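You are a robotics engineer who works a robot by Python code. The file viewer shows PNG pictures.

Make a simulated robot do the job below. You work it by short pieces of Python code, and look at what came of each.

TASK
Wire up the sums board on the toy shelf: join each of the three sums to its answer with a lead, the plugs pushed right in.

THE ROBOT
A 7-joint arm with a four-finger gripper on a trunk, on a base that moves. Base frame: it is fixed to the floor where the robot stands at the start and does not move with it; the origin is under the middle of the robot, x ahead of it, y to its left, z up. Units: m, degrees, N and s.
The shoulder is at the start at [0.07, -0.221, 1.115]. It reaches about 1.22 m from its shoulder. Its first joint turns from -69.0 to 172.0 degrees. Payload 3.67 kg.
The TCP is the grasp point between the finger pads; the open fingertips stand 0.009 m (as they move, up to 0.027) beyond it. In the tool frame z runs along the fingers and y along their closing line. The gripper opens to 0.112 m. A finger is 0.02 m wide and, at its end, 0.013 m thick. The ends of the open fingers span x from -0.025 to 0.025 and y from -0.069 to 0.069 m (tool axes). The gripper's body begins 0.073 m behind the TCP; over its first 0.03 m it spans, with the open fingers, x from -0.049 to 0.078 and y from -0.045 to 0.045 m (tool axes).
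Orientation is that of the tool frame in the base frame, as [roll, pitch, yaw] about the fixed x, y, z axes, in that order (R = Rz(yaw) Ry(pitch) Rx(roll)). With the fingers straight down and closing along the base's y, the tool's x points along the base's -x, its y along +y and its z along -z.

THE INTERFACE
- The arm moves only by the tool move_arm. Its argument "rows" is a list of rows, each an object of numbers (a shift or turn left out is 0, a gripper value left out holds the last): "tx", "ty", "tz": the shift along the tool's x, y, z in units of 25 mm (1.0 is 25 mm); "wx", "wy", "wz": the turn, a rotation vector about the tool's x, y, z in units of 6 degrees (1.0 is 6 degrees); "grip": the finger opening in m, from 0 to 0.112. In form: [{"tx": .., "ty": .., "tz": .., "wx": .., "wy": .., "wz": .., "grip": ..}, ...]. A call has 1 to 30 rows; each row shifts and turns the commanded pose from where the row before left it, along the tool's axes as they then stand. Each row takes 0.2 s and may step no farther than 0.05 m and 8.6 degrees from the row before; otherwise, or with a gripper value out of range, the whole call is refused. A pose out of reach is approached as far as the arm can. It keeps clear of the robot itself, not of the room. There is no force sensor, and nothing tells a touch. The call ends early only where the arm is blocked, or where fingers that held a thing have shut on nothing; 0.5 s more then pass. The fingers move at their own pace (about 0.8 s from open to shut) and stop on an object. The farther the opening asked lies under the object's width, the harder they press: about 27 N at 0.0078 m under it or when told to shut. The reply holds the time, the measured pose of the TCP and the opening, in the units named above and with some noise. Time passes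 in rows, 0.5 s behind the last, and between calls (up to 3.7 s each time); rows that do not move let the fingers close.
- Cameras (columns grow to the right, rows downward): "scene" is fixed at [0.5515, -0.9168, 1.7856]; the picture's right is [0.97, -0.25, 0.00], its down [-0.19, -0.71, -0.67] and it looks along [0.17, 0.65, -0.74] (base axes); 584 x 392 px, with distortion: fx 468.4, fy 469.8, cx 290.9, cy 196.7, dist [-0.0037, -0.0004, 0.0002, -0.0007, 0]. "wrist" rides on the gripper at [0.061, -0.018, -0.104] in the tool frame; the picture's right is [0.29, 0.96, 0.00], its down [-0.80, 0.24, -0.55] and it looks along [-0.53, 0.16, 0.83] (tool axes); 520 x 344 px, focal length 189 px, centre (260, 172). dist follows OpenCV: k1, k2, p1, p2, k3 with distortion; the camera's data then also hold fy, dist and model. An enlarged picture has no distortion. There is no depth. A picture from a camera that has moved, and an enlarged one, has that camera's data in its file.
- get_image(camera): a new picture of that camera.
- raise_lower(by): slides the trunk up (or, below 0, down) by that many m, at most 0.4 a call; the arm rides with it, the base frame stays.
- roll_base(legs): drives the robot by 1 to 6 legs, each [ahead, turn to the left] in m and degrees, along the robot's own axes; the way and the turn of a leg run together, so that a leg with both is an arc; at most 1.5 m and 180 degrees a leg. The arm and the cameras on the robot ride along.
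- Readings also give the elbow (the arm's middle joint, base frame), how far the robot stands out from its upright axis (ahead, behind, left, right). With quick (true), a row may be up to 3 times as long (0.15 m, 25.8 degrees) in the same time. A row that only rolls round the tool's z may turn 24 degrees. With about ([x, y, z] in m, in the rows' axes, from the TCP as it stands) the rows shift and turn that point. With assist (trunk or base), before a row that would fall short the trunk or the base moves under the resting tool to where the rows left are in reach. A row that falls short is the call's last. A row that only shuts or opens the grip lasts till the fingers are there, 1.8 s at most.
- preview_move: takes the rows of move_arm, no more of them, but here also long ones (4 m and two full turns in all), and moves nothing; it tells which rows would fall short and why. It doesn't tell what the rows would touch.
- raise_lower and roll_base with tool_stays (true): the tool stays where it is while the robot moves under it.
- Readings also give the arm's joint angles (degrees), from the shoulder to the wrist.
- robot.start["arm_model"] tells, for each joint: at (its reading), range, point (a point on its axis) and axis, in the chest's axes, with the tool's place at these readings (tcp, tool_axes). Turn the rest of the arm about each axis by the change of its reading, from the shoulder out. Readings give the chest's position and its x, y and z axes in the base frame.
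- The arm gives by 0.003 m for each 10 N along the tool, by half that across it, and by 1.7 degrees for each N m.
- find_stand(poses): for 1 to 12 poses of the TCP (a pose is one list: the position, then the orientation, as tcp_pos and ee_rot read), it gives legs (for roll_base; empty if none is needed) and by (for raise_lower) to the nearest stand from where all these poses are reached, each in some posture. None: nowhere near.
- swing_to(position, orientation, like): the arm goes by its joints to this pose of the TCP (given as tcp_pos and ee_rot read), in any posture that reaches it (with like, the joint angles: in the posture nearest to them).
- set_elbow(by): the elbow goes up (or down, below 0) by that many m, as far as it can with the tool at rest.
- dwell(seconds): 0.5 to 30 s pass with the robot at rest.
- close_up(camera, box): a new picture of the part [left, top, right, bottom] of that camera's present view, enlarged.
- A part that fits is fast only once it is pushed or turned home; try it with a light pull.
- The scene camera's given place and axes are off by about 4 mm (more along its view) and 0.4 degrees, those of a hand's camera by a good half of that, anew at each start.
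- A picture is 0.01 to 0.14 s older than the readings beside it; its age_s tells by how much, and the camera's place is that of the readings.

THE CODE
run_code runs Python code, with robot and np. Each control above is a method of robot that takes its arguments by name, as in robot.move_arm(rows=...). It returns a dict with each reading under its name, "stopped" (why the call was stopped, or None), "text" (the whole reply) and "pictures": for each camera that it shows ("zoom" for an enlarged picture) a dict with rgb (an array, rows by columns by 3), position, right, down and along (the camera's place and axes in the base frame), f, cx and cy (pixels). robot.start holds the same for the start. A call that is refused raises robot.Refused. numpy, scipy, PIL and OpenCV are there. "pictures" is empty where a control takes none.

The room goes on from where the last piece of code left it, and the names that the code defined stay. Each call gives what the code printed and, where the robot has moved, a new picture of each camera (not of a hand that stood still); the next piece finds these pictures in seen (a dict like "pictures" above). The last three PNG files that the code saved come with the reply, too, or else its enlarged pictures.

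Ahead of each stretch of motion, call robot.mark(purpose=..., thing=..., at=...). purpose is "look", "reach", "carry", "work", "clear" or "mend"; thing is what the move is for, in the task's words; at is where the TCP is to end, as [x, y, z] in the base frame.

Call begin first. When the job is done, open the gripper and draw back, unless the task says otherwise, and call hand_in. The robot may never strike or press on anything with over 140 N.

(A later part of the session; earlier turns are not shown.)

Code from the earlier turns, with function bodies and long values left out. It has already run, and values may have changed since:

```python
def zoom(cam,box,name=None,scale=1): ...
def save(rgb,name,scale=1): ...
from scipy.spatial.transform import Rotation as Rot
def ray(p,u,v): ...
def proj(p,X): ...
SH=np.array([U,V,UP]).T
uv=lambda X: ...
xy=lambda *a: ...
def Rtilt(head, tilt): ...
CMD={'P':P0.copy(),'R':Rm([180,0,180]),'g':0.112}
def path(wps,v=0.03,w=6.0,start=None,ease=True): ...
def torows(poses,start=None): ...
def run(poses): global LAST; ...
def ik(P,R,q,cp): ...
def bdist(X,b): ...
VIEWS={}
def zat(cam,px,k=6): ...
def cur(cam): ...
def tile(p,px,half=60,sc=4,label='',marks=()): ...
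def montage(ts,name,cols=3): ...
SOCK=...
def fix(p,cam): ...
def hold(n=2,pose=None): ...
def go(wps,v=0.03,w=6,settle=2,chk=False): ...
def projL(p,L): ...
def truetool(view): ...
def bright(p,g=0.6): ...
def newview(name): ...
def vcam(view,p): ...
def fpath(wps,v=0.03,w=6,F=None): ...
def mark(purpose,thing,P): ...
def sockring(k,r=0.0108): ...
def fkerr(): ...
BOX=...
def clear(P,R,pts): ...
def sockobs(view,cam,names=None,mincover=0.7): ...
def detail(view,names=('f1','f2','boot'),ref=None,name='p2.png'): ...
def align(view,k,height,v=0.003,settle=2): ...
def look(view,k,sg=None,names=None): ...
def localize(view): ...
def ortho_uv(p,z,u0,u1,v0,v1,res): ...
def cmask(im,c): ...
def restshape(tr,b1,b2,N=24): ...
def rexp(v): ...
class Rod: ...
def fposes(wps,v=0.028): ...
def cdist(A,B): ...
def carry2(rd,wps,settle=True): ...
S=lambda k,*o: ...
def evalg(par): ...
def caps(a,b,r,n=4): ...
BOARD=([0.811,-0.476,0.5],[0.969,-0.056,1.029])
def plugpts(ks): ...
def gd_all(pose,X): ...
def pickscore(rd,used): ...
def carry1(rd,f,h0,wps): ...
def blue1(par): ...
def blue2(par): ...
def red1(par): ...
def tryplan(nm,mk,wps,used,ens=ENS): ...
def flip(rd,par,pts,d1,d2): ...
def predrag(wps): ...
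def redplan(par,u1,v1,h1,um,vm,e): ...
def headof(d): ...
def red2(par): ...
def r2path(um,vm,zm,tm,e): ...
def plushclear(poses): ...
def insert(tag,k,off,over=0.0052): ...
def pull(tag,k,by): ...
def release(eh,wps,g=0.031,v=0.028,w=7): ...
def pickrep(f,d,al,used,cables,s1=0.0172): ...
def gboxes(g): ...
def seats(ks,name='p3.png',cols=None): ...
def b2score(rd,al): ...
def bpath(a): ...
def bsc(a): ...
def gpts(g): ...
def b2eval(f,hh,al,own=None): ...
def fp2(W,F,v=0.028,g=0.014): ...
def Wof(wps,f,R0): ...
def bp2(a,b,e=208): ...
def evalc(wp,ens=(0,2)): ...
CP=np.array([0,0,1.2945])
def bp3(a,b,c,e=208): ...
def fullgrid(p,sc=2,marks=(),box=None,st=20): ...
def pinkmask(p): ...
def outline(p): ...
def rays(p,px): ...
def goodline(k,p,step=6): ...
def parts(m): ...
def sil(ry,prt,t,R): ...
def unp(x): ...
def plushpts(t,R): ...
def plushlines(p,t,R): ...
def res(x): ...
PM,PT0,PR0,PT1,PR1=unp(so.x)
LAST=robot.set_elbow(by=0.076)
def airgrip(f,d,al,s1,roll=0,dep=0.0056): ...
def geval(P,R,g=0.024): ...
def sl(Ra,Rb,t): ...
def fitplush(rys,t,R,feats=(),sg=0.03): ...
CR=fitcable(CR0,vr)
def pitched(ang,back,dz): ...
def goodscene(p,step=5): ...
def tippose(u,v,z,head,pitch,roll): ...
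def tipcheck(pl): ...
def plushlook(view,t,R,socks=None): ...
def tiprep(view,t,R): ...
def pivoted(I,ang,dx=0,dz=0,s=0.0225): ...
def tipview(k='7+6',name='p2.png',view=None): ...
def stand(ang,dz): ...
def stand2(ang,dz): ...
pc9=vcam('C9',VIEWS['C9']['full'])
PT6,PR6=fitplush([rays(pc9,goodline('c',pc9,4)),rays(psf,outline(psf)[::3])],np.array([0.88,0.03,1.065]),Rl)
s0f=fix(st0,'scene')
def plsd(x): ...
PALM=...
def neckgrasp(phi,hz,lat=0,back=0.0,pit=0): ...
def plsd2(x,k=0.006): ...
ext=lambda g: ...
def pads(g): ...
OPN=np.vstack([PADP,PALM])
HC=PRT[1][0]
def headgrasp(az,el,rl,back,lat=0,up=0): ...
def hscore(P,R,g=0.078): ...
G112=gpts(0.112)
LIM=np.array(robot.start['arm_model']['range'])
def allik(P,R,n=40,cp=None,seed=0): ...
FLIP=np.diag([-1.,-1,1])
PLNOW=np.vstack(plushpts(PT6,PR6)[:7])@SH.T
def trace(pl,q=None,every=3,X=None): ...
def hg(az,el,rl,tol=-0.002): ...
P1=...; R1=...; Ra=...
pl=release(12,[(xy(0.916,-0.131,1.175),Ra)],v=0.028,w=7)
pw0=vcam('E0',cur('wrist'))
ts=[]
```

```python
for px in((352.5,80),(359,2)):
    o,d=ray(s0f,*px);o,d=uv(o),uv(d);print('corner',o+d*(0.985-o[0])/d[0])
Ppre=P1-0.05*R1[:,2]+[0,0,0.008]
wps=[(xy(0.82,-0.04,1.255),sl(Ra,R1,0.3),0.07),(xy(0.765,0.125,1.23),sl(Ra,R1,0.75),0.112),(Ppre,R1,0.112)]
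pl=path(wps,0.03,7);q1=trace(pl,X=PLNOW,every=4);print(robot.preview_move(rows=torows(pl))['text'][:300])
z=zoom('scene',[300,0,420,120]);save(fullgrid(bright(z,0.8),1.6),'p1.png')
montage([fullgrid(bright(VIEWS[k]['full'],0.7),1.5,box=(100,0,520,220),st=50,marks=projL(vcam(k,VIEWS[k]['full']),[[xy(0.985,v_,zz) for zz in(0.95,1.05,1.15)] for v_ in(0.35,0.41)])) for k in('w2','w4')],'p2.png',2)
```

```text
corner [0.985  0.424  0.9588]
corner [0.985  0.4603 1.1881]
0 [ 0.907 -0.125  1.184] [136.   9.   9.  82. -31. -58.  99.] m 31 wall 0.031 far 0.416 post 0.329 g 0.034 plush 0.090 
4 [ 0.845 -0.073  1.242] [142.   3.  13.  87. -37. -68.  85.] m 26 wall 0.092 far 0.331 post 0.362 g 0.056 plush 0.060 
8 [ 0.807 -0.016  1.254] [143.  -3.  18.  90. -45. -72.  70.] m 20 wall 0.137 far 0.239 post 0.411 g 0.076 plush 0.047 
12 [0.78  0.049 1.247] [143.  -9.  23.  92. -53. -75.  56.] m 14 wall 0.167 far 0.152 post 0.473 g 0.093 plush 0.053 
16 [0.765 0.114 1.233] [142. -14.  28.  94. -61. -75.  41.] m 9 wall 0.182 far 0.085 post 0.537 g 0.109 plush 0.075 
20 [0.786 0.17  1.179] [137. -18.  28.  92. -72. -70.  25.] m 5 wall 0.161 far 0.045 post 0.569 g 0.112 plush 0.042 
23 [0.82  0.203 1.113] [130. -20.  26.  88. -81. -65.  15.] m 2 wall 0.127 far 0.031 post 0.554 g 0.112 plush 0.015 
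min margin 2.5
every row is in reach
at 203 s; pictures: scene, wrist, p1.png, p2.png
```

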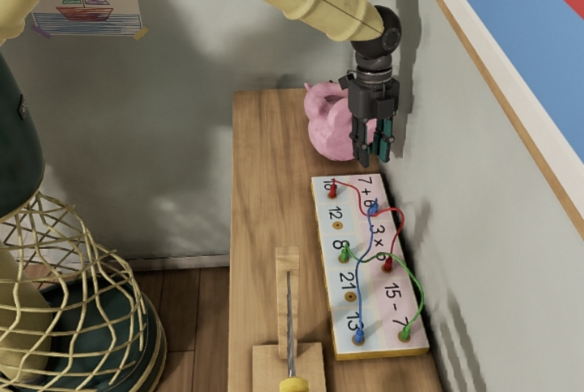

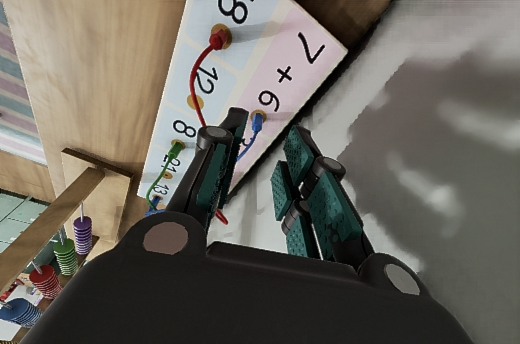

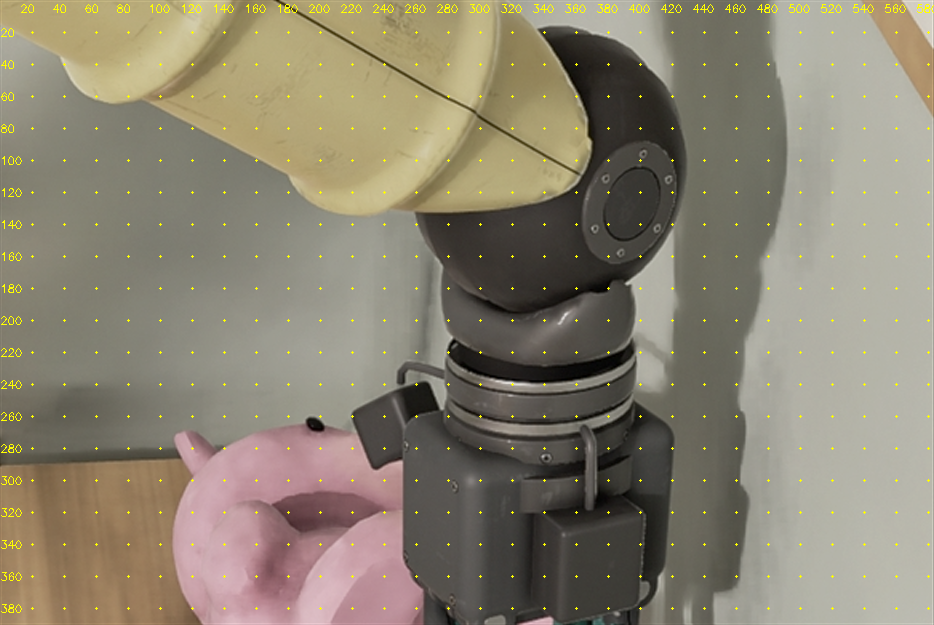

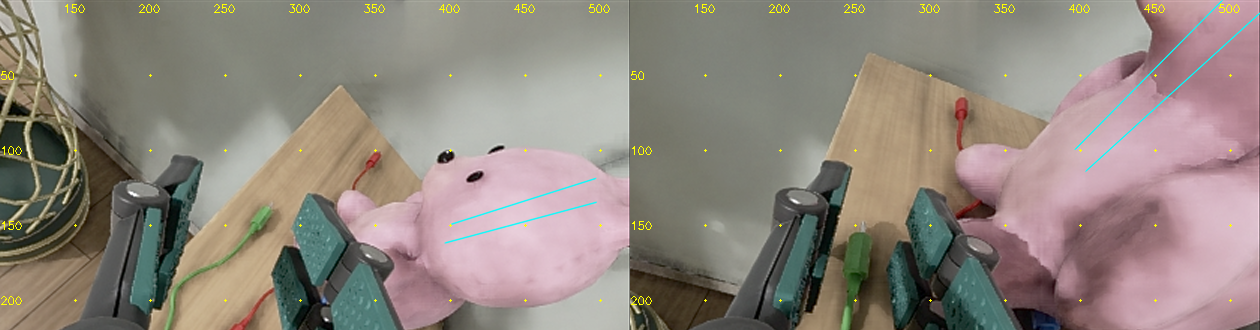

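```python
mark('mend','fallen plush toy',P1)
run(pl+hold(1,pl[-1]));fkerr()
newview('E1');pe1=vcam('E1',VIEWS['E1']['full']);se1=fix(zoom('scene',[265,35,405,175]),'scene')
PT7,PR7=fitplush([rays(pe1,goodline('c',pe1,4)),rays(se1,goodscene(se1)),rays(pc9,goodline('c',pc9,6))],PT6,PR6);print('head',PT7+PR7@HC)
save(fullgrid(se1,2.2,box=(100,0,500,391),marks=plushlines(se1,PT7,PR7)),'p3.png');save(fullgrid(bright(pe1,0.8),2.2,marks=plushlines(pe1,PT7,PR7)),'p1.png')
```

```text
stopped: None | uvz [0.8161 0.2039 1.1152] err mm [-3.6  0.9  2.4] rot err [ 0.11 -0.32 -0.53] gap 0.1122
   q [125.3, -12.7, 35.2, 88.6, -90.4, -75.3, 15.6] elbow [0.5056 0.0052 1.5621] chest [0.0007, -0.0004, 1.2954]
   fk-cmd mm [-5.6  1.6  1.2] [ 0.07 -0.32 -0.57]
plush at [0.8927 0.0009 1.0717] shift [ 0.0853 -0.0783  0.0717] centre shift [ 0.0724  0.0216 -0.0407] turn [-54.2 105.4 100. ] med res 0.63
head [0.8769 0.1601 1.0604]
at 209 s; pictures: scene, wrist, p3.png, p1.png
```

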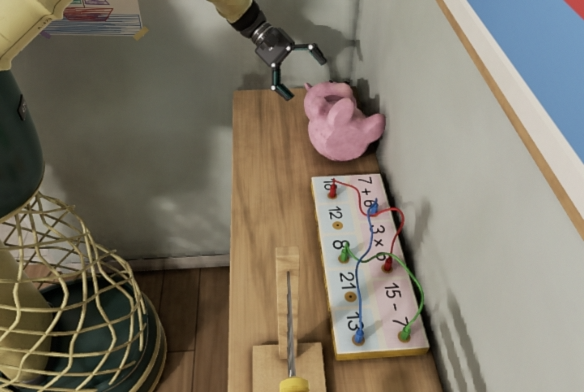

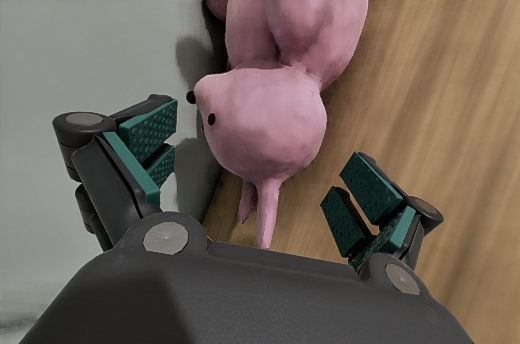

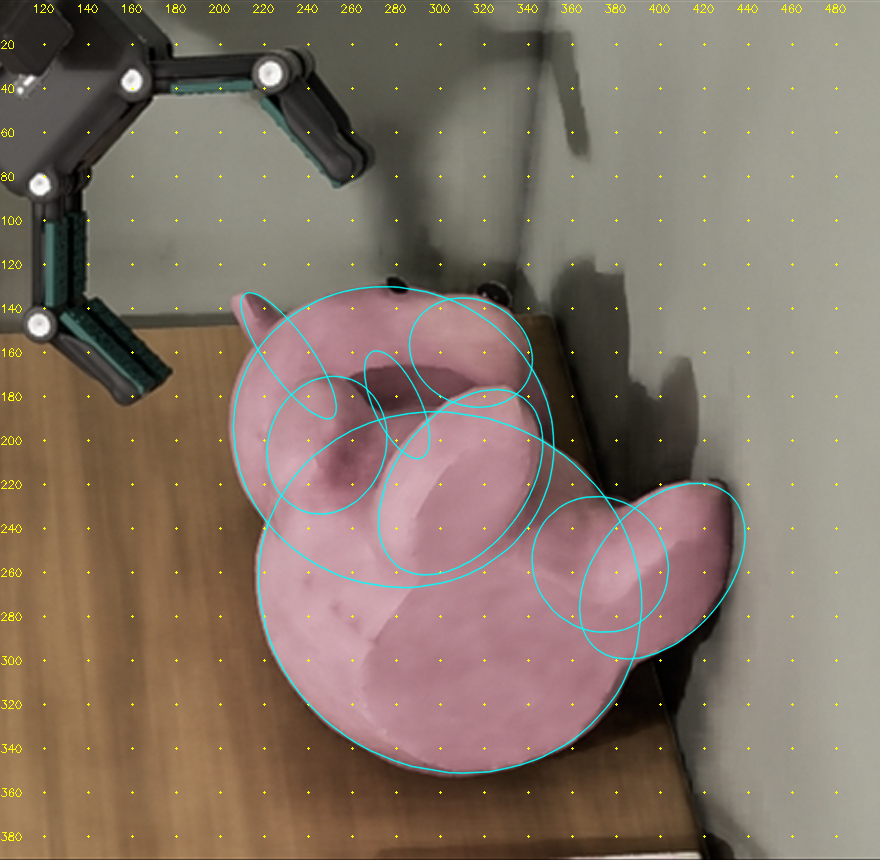

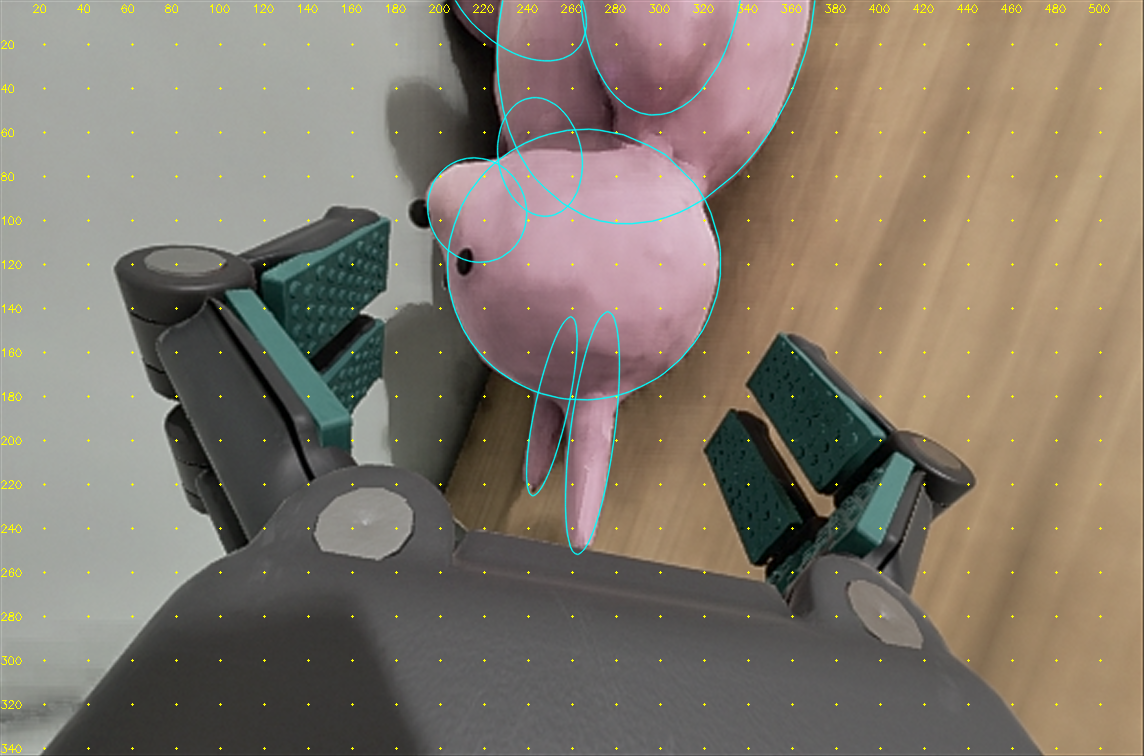

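```python
Pt,Rt=truetool('E1');ERR=Pt-CMD['P'];print(uv(ERR)*1000)
GP,GR=headgrasp(15,32,5,0.025);GR=GR@FLIP;P1,R1=xy(PT7+PR7@GP),SH@PR7@GR
FT=np.array([[x,y,z] for x in(-.025,.025) for y,z in((-.069,.009),(.069,.009),(-.078,-.03),(.078,-.03))])
print('low',(P1+FT@R1.T)[:,2].min(),'overlap',plsd(GP+pads(0.112)@GR.T).min(1).round(3),plsd(GP+PALM@GR.T).min(),hscore(GP,GR))
assert (P1+FT@R1.T)[:,2].min()>1.003
go([(P1-0.03*R1[:,2]-ERR,R1),(P1-ERR,R1)],v=0.011,settle=1);fkerr()
def plook(view,t,R,box=[265,35,405,175]):
    newview(view);pe=vcam(view,VIEWS[view]['full']);se=fix(zoom('scene',box),'scene');VIEWS[view]['z']['pl']=se
    t,R=fitplush([rays(pe,goodline('c',pe,4)),rays(se,goodscene(se))],t,R);Pt,Rt=truetool(view);print('head',t+R@HC,'in tool',Rt.T@(xy(t+R@HC)-Pt),'up',R[:,2],'yaw',np.degrees(np.arctan2(R[1,0],R[0,0])).round(1))
    save(fullgrid(se,2.2,box=(100,0,500,391),marks=plushlines(se,t,R)),'p3.png');save(fullgrid(bright(pe,0.8),2.2,marks=plushlines(pe,t,R)),'p1.png');return t,R
PT8,PR8=plook('E2',PT7,PR7)
```

```text
[-2.7919  0.7864  0.6122]
low 1.008330032800046 overlap [-0.002 -0.009 -0.003 -0.004] 0.01790024317349621 (array([9., 4.]), array([18., 18., 18., 19.]))
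stopped: None | uvz [0.8596 0.1734 1.0756] err mm [-3.5  1.2  2.3] rot err [ 0.36 -0.26 -0.2 ] gap 0.1122
   q [121.2, -11.1, 31.3, 85.5, -93.4, -72.1, 15.7] elbow [ 0.5312 -0.0064  1.529 ] chest [-0.0004, 0.0014, 1.2936]
   fk-cmd mm [-4.1  0.2  2.6] [ 0.44 -0.22 -0.21]
plush at [ 0.8917 -0.0004  1.0723] shift [ 0.0843 -0.0797  0.0723] centre shift [ 0.0745  0.0204 -0.0424] turn [-53.1 106.8  97.7] med res 1.07
head [0.8807 0.1589 1.0574] in tool [-0.002   0.0008  0.0294] up [-0.1001  0.9841 -0.1468] yaw -160.4
at 212 s; pictures: scene, wrist, p3.png, p1.png
```

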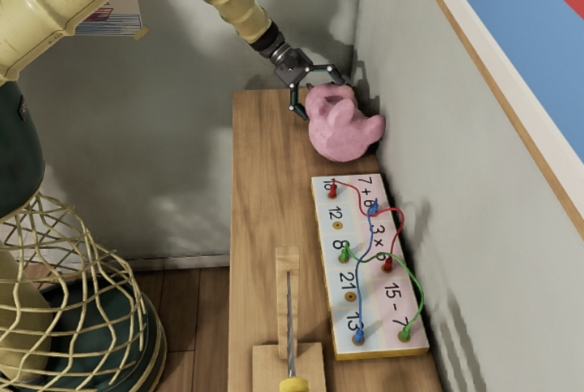

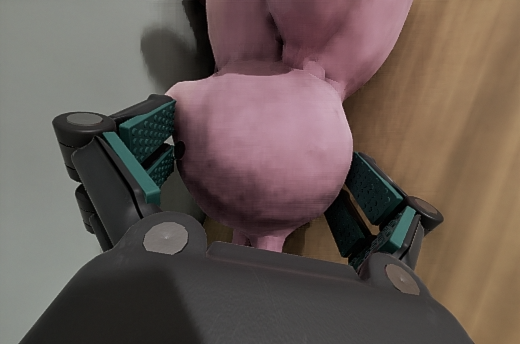

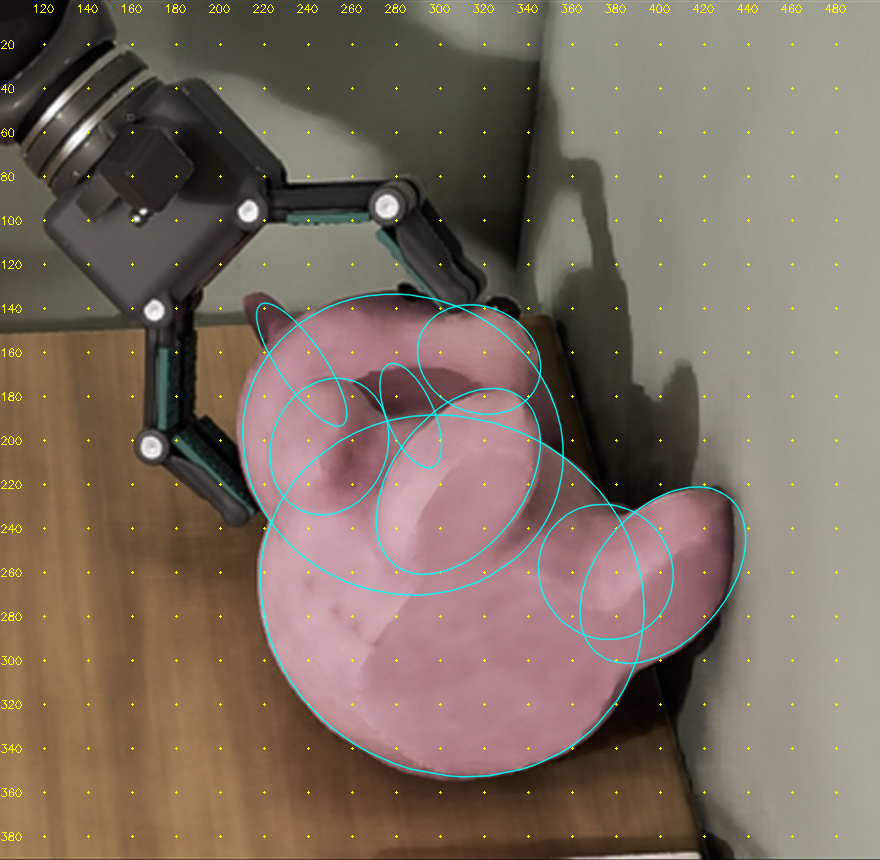

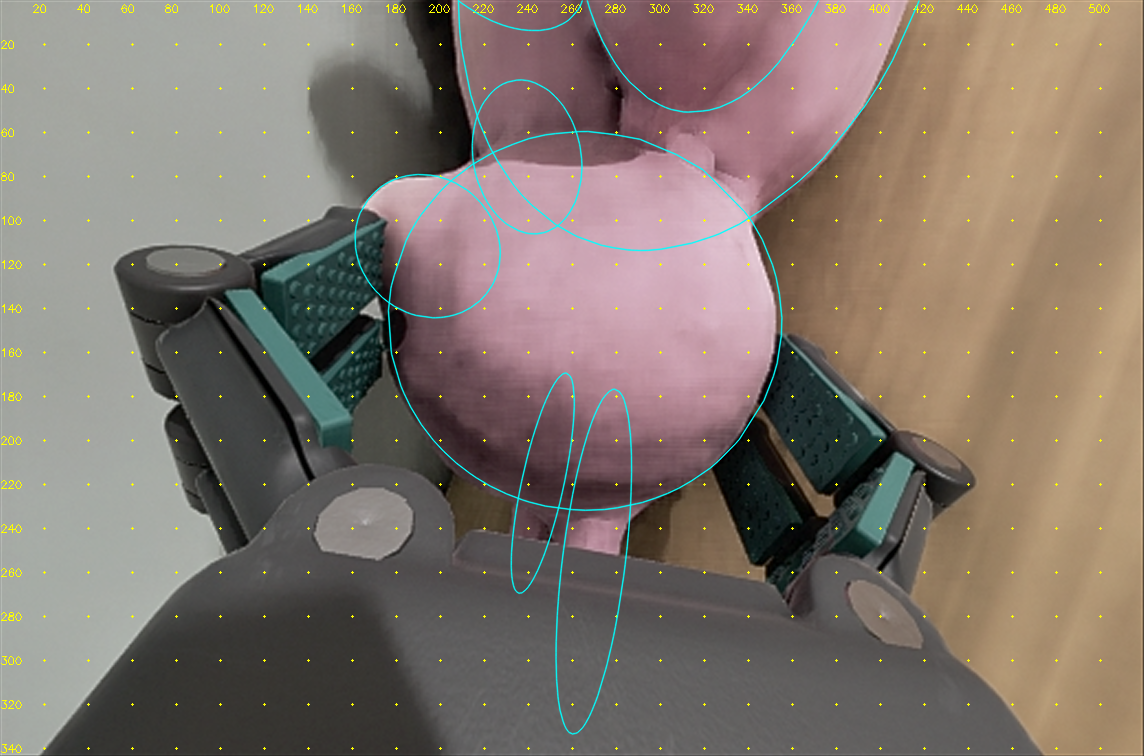

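```python
P_,R_=CMD['P'],CMD['R']
run([(P_,R_,g) for g in(0.1,0.09,0.08,0.08)]);fkerr()
PT9,PR9=plook('E3',PT8,PR8)
```

```text
stopped: None | uvz [0.8588 0.1731 1.0762] err mm [-4.3  0.8  2.9] rot err [ 0.32 -0.19 -0.14] gap 0.0825
   q [121.2, -11.2, 31.3, 85.5, -93.2, -72.1, 15.7] elbow [ 0.5291 -0.0047  1.53  ] chest [-0.0007, 0.0016, 1.2936]
   fk-cmd mm [-5.2  0.8  2. ] [ 0.32 -0.2  -0.22]
plush at [ 0.8887 -0.0053  1.0724] shift [ 0.0813 -0.0846  0.0724] centre shift [ 0.0793  0.0152 -0.0462] turn [-48.5 110.2  93.6] med res 1.01
head [0.8905 0.1536 1.0512] in tool [-0.003  -0.0011  0.0423] up [-0.0222  0.9823 -0.1857] yaw -161.9
at 214 s; pictures: scene, wrist, p3.png, p1.png
```

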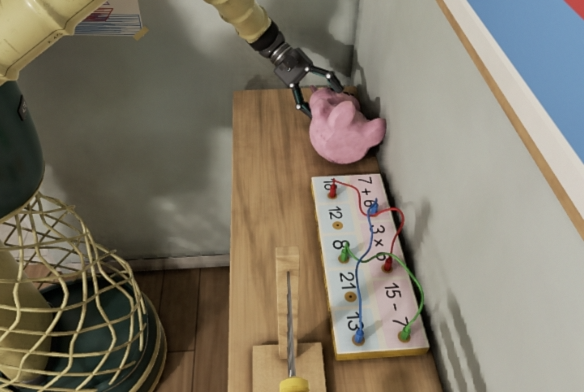

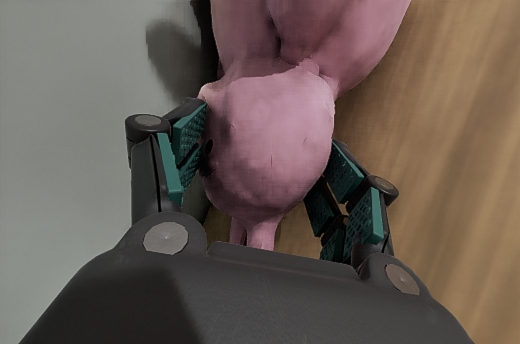

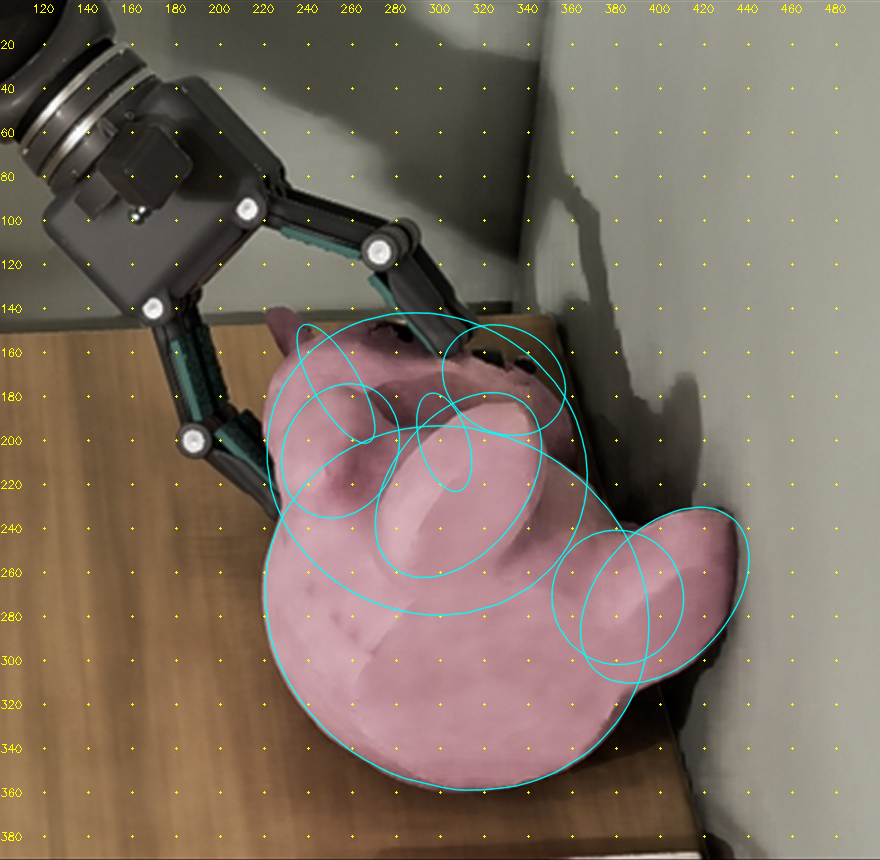

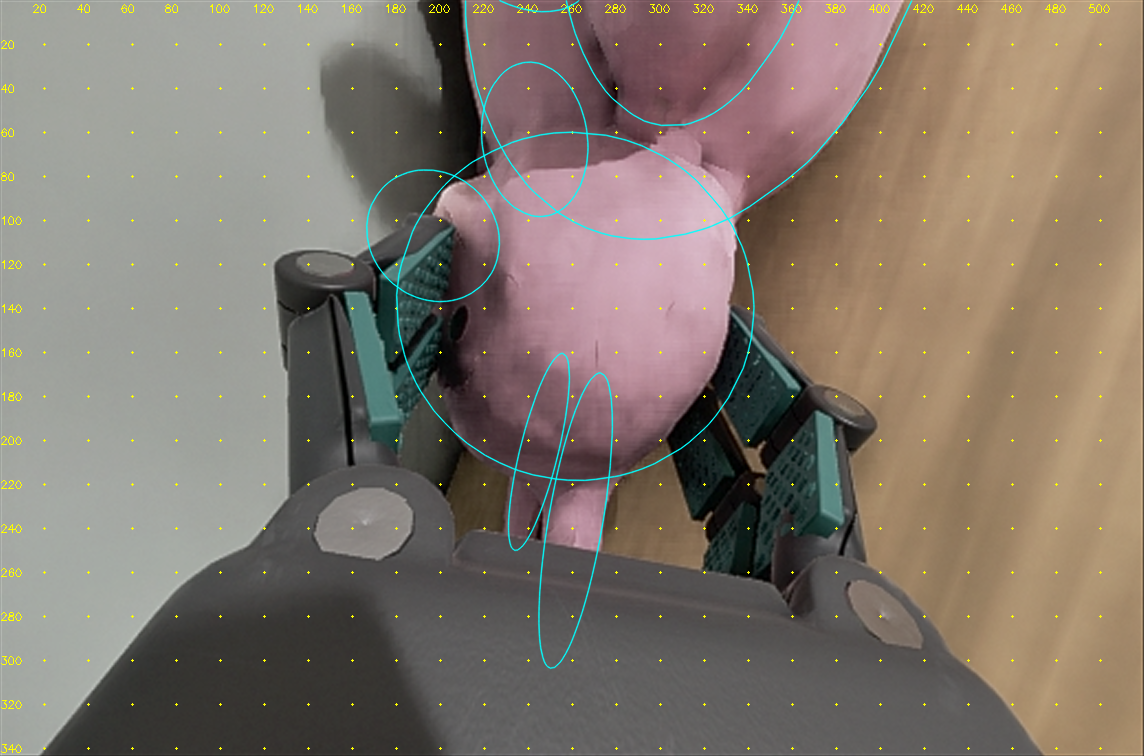

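```python
Pt,Rt=truetool('E3');ERR=Pt-CMD['P'];HT=Rt.T@(xy(PT9+PR9@HC)-Pt);RPH=Rt.T@SH@PR9
PLB=np.vstack(plushpts(np.zeros(3),np.eye(3))[:7]);PLB[:,2]=np.maximum(PLB[:,2],0);PLB=PLB[::5]
def plushat(pose):
    R=SH.T@pose[1]@RPH;t=uv(pose[0]+ERR+pose[1]@HT)-R@HC;X=t+PLB@R.T
    return dict(base=t.round(3),tilt=round(np.degrees(np.arccos(R[2,2]))),low=X[:,2].min().round(3),umax=X[:,0].max().round(3),board=bdist(X@SH.T,BOARD).min().round(3))
RT=Rot.from_rotvec([0,0,np.radians(-13+5)]).as_matrix();hT=PT0+RT@HC;h0=PT9+PR9@HC;print(h0,hT)
def hp(hc,Rp): return (xy(hc)-ERR,SH@Rp@RPH.T)
WP=[hp([0.862,0.148,1.112],sl(PR9,RT,0.25)),hp([0.828,0.122,1.165],sl(PR9,RT,0.55)),hp(hT+[0.003,0.005,0.018],sl(PR9,RT,0.9)),hp(hT+[0,0,0.013],RT)]
pl=fpath(WP,0.015,5,F=HT);q2=trace(pl,every=4)
for p in pl[::3]+pl[-1:]: print(plushat(p))
print(len(pl),robot.preview_move(rows=torows(pl[1::2]))['text'][:300])
```

```text
[0.8905 0.1536 1.0512] [0.7973 0.0807 1.16  ]
0 [0.861 0.173 1.077] [121. -11.  31.  85. -93. -73.  18.] m 11 wall 0.086 far 0.059 post 0.454 g 0.080  
4 [0.845 0.174 1.106] [123. -15.  30.  85. -92. -79.  37.] m 8 wall 0.102 far 0.039 post 0.484 g 0.080  
8 [0.832 0.174 1.131] [123. -17.  30.  83. -88. -86.  55.] m 5 wall 0.115 far 0.019 post 0.507 g 0.080  
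12 [0.819 0.168 1.156] [124. -19.  29.  81. -84. -92.  71.] m 4 wall 0.128 far 0.007 post 0.52 g 0.080  
16 [0.81  0.158 1.172] [124. -19.  28.  79. -78. -98.  87.] m 3 wall 0.137 far 0.001 post 0.525 g 0.080  
20 [0.803 0.146 1.18 ] [ 124.  -19.   26.   76.  -72. -101.  104.] m 3 wall 0.144 far 0.002 post 0.523 g 0.080  
24 [0.799 0.132 1.186] [ 124.  -19.   25.   74.  -66. -103.  121.] m 4 wall 0.148 far 0.011 post 0.517 g 0.080  
28 [0.798 0.123 1.189] [ 124.  -18.   24.   72.  -60. -103.  139.] m 5 wall 0.145 far 0.023 post 0.51 g 0.080  
30 [0.798 0.12  1.187] [ 124.  -17.   24.   71.  -57. -103.  145.] m 5 wall 0.142 far 0.028 post 0.506 g 0.080  
min margin 3.5
{'base': array([ 0.881, -0.006,  1.074]), 'tilt': 100, 'low': np.float64(0.993), 'umax': np.float64(0.98), 'board': np.float64(0.044)}
{'base': array([ 0.843, -0.005,  1.082]), 'tilt': 94, 'low': np.float64(1.01), 'umax': np.float64(0.95), 'board': np.float64(0.05)}
{'base': array([0.81 , 0.   , 1.083]), 'tilt': 86, 'low': np.float64(1.02), 'umax': np.float64(0.933), 'board': np.float64(0.054)}
{'base': array([0.783, 0.009, 1.08 ]), 'tilt': 77, 'low': np.float64(1.025), 'umax': np.float64(0.921), 'board': np.float64(0.06)}
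{'base': array([0.762, 0.017, 1.075]), 'tilt': 67, 'low': np.float64(1.028), 'umax': np.float64(0.908), 'board': np.float64(0.064)}
{'base': array([0.75 , 0.027, 1.065]), 'tilt': 56, 'low': np.float64(1.027), 'umax': np.float64(0.895), 'board': np.float64(0.066)}
{'base': array([0.747, 0.039, 1.049]), 'tilt': 45, 'low': np.float64(1.018), 'umax': np.float64(0.883), 'board': np.float64(0.066)}
{'base': array([0.752, 0.05 , 1.035]), 'tilt': 33, 'low': np.float64(1.012), 'umax': np.float64(0.874), 'board': np.float64(0.065)}
{'base': array([0.765, 0.06 , 1.025]), 'tilt': 22, 'low': np.float64(1.009), 'umax': np.float64(0.865), 'board': np.float64(0.064)}
{'base': array([0.786, 0.071, 1.019]), 'tilt': 10, 'low': np.float64(1.011), 'umax': np.float64(0.861), 'board': np.float64(0.064)}
{'base': array([0.807, 0.079, 1.013]), 'tilt': 0, 'low': np.float64(1.013), 'umax': np.float64(0.875), 'board': np.float64(0.065)}
{'base': array([0.807, 0.079, 1.013]), 'tilt': 0, 'low': np.float64(1.013), 'umax': np.float64(0.875), 'board': np.float64(0.065)}
31 every row is in reach
at 214 s; pictures: scene, wrist
```

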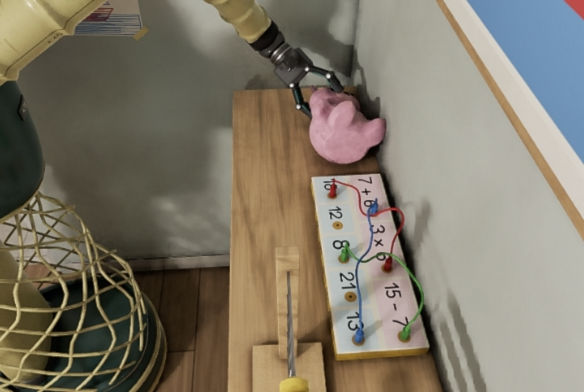

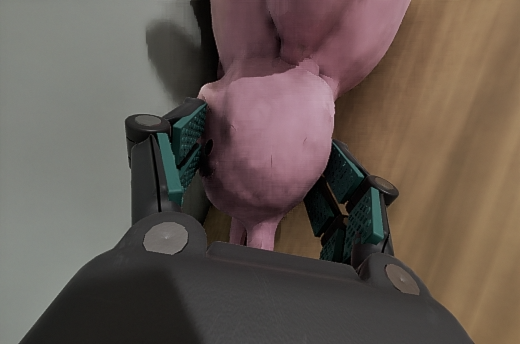

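```python
WP=[hp([0.868,0.129,1.105],sl(PR9,RT,0.25)),hp([0.842,0.097,1.162],sl(PR9,RT,0.55)),hp(hT+[0.012,-0.003,0.018],sl(PR9,RT,0.88)),hp(hT+[0,-0.002,0.013],RT)]
pl=fpath(WP,0.015,5,F=HT);q2=trace(pl,every=5);print(min(plushat(p)['board'] for p in pl),min(plushat(p)['low'] for p in pl[3:]))
pl=fpath(WP[:1],0.015,5,F=HT)
mark('mend','fallen plush toy, back upright to its place',xy(hT)-SH@RT@RPH.T@HT)
run(pl);fkerr()
def plushguess():
    R=SH.T@CMD['R']@RPH;return uv(CMD['P']+ERR+CMD['R']@HT)-R@HC,R
PTa,PRa=plook('E4',*plushguess(),box=[245,35,405,195])
```

```text
0 [0.861 0.171 1.076] [121. -11.  31.  85. -93. -73.  18.] m 11 wall 0.086 far 0.06 post 0.454 g 0.080  
5 [0.846 0.16  1.107] [123. -14.  29.  86. -92. -80.  42.] m 8 wall 0.101 far 0.048 post 0.483 g 0.080  
10 [0.834 0.148 1.137] [124. -16.  28.  84. -87. -88.  64.] m 6 wall 0.113 far 0.036 post 0.501 g 0.080  
15 [0.826 0.135 1.166] [124. -17.  27.  81. -81. -95.  84.] m 5 wall 0.121 far 0.027 post 0.509 g 0.080  
20 [0.817 0.125 1.179] [ 124.  -18.   26.   77.  -74. -100.  104.] m 5 wall 0.13 far 0.023 post 0.509 g 0.080  
25 [0.808 0.118 1.188] [ 124.  -17.   25.   73.  -66. -103.  125.] m 5 wall 0.139 far 0.025 post 0.505 g 0.080  
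30 [0.798 0.118 1.187] [ 124.  -17.   24.   72.  -58. -103.  145.] m 6 wall 0.142 far 0.03 post 0.502 g 0.080  
min margin 5.3
0.036 1.006
stopped: None | uvz [0.8376 0.1581 1.1208] err mm [-3.3  2.7  2.7] rot err [ 0.26 -0.44 -0.1 ] gap 0.0818
   q [122.1, -13.0, 31.9, 85.9, -93.5, -86.4, 51.3] elbow [0.5186 0.007  1.5346] chest [-0.0009, 0.0004, 1.2944]
   fk-cmd mm [-4.5  0.3  1.3] [ 0.18 -0.35 -0.18]
plush at [ 0.8312 -0.0223  1.0603] shift [ 0.0239 -0.1016  0.0603] centre shift [ 0.0572 -0.0072 -0.0228] turn [-37.6  79.4  75.1] med res 1.28
head [0.8851 0.1241 1.0972] in tool [-0.0116  0.0006  0.059 ] up [0.3319 0.9281 0.1688] yaw 110.3
at 216 s; pictures: scene, wrist, p3.png, p1.png
```

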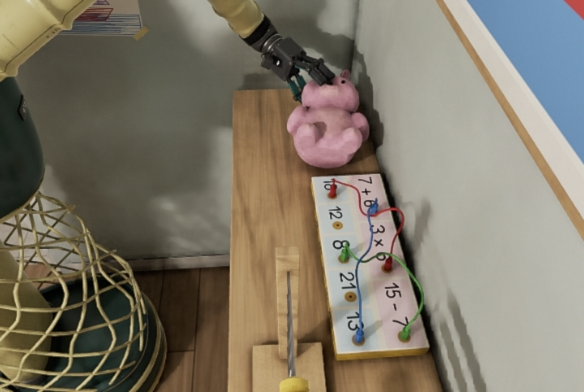

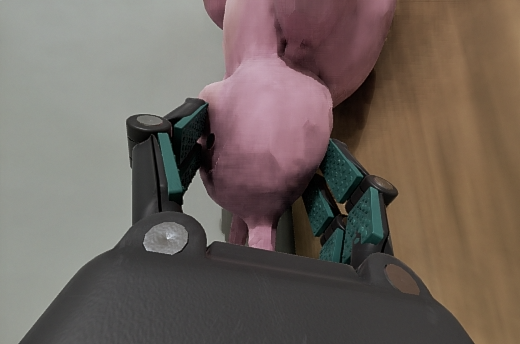

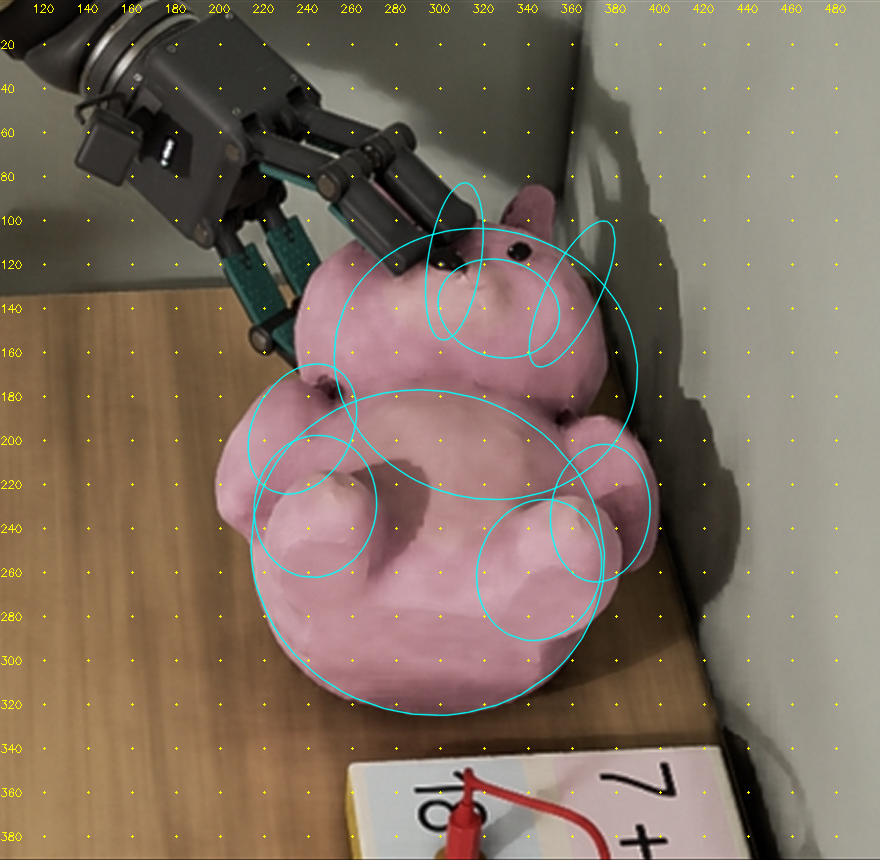

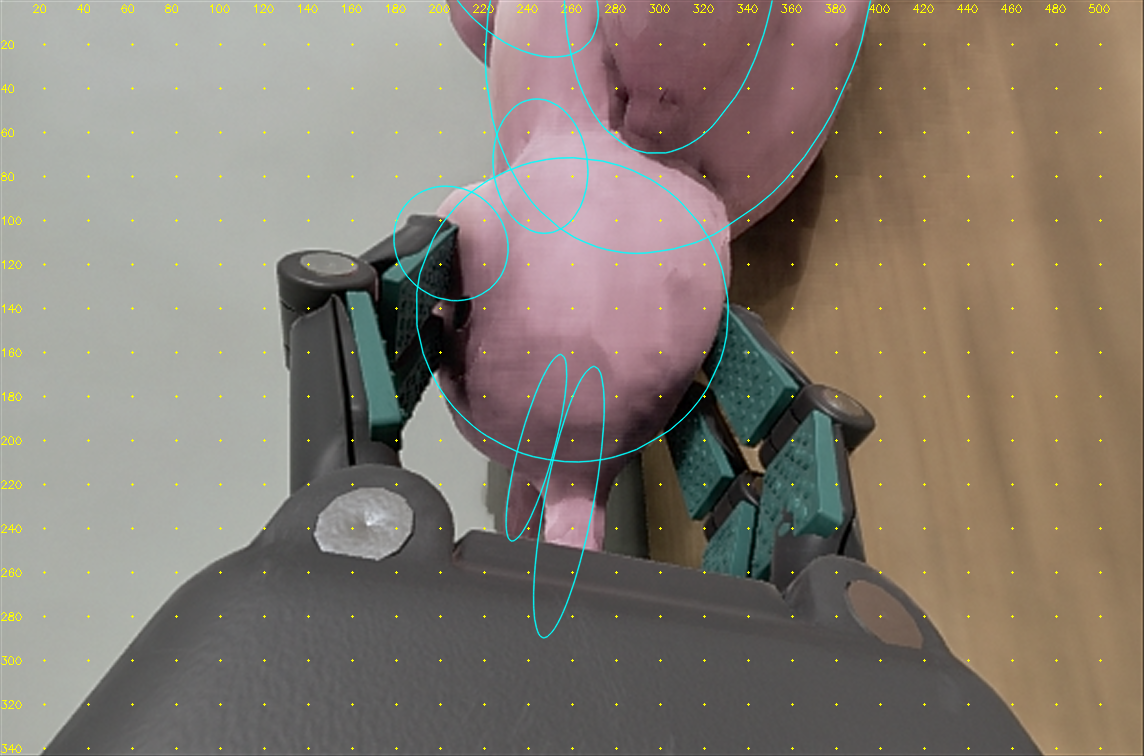

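```python
pl=[(p,R,0.074) for p,R,g in fpath(WP[1:],0.015,5,F=HT)];trace(pl,every=8)
run(pl+hold(1,pl[-1]));fkerr()
PTb,PRb=plook('E5',*plushguess(),box=[235,20,385,185])
```

```text
0 [0.84  0.154 1.122] [122. -13.  32.  85. -93. -87.  53.] m 9 wall 0.107 far 0.042 post 0.47 g 0.074  
8 [0.825 0.134 1.167] [123. -15.  30.  80. -84. -99.  85.] m 8 wall 0.122 far 0.027 post 0.485 g 0.074  
16 [0.811 0.12  1.185] [ 122.  -14.   29.   74.  -73. -106.  118.] m 8 wall 0.136 far 0.024 post 0.48 g 0.074  
23 [0.798 0.118 1.187] [ 122.  -13.   29.   72.  -63. -107.  148.] m 8 wall 0.142 far 0.03 post 0.473 g 0.074  
min margin 7.8
stopped: None | uvz [0.7957 0.1183 1.1899] err mm [-2.7  0.4  2.7] rot err [-0.11  0.03 -0.04] gap 0.0754
   q [122.8, -13.1, 29.9, 72.3, -62.6, -106.8, 147.8] elbow [0.5167 0.0067 1.539 ] chest [-0.0009, -0.0, 1.2942]
   fk-cmd mm [-4.3 -0.9  1.5] [-0.11 -0.02 -0.15]
plush at [0.8112 0.09   1.0048] shift [0.0038 0.0107 0.0048] centre shift [0.0012 0.0003 0.004 ] turn [ 5.9 -1.9  5.9] med res 0.87
head [0.7966 0.072  1.1634] in tool [ 0.003  -0.0031  0.0514] up [-0.0281 -0.1198  0.9924] yaw -6.8
at 221 s; pictures: scene, wrist, p3.png, p1.png
```

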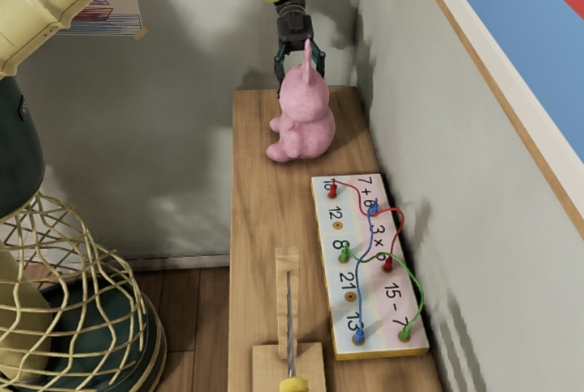

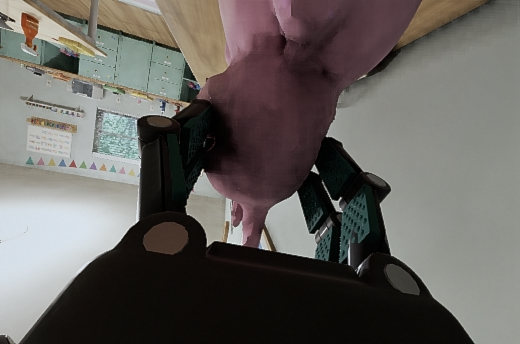

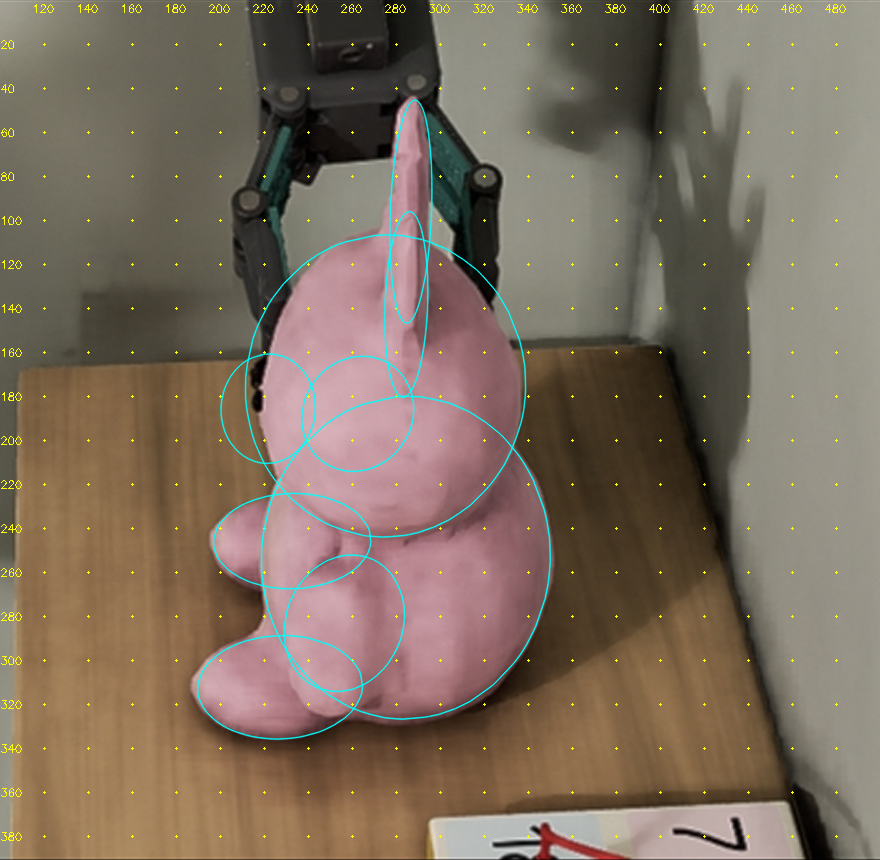

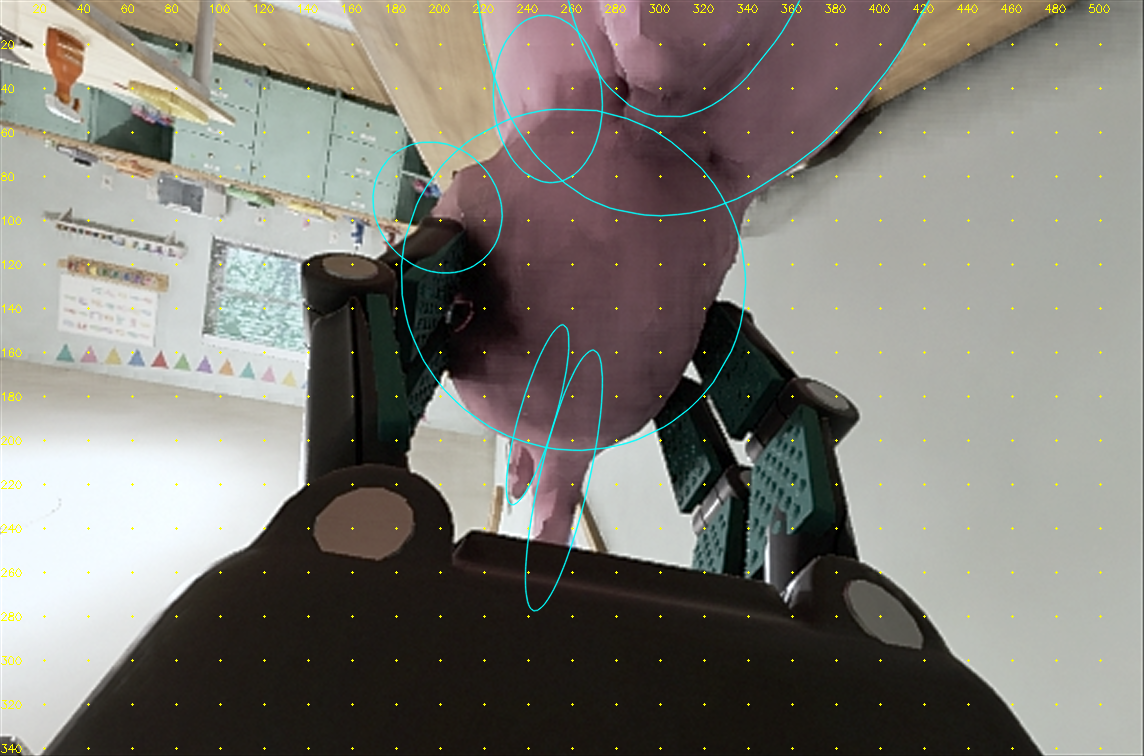

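```python
P_,R_=CMD['P'].copy(),CMD['R']
pl=[(P_+xy(0.0015,0.002,-0.004),R_,0.074)]+[(P_+xy(0.003,0.003-0.003*t,-0.006-0.008*t),R_,0.074+0.038*t) for t in np.linspace(0,1,7)[1:]]
mark('mend','plush toy, set down in its place',pl[-1][0]);run(pl+hold(1,pl[-1]));fkerr()
PTc,PRc=plook('E6',PT0+[0.003,0.008,0],RT,box=[235,20,385,185])
Pt,Rt=truetool('E6');print('overlap',plsd((uv(Pt+pads(0.112)@Rt.T)-PTc)@PRc).min(1))
```

```text
stopped: None | uvz [0.7989 0.117  1.1752] err mm [-2.5 -0.8  2. ] rot err [-0.02 -0.08 -0.01] gap 0.1119
   q [121.6, -13.6, 29.1, 71.5, -62.5, -106.2, 148.1] elbow [0.5195 0.0113 1.527 ] chest [0.0, 0.0, 1.2938]
   fk-cmd mm [-3.9 -0.4  1.2] [-0.04 -0.09 -0.03]
plush at [0.8102 0.0906 0.9996] shift [ 0.0028  0.0113 -0.0004] centre shift [ 0.0035  0.0104 -0.0004] turn [0.6 0.3 5.8] med res 0.64
head [0.8009 0.0877 1.1597] in tool [ 0.0001 -0.0007  0.0331] up [ 0.0049 -0.0256  0.9997] yaw -6.9
overlap [ 0.     -0.003  -0.0001 -0.0008]
at 223 s; pictures: scene, wrist, p3.png, p1.png
```

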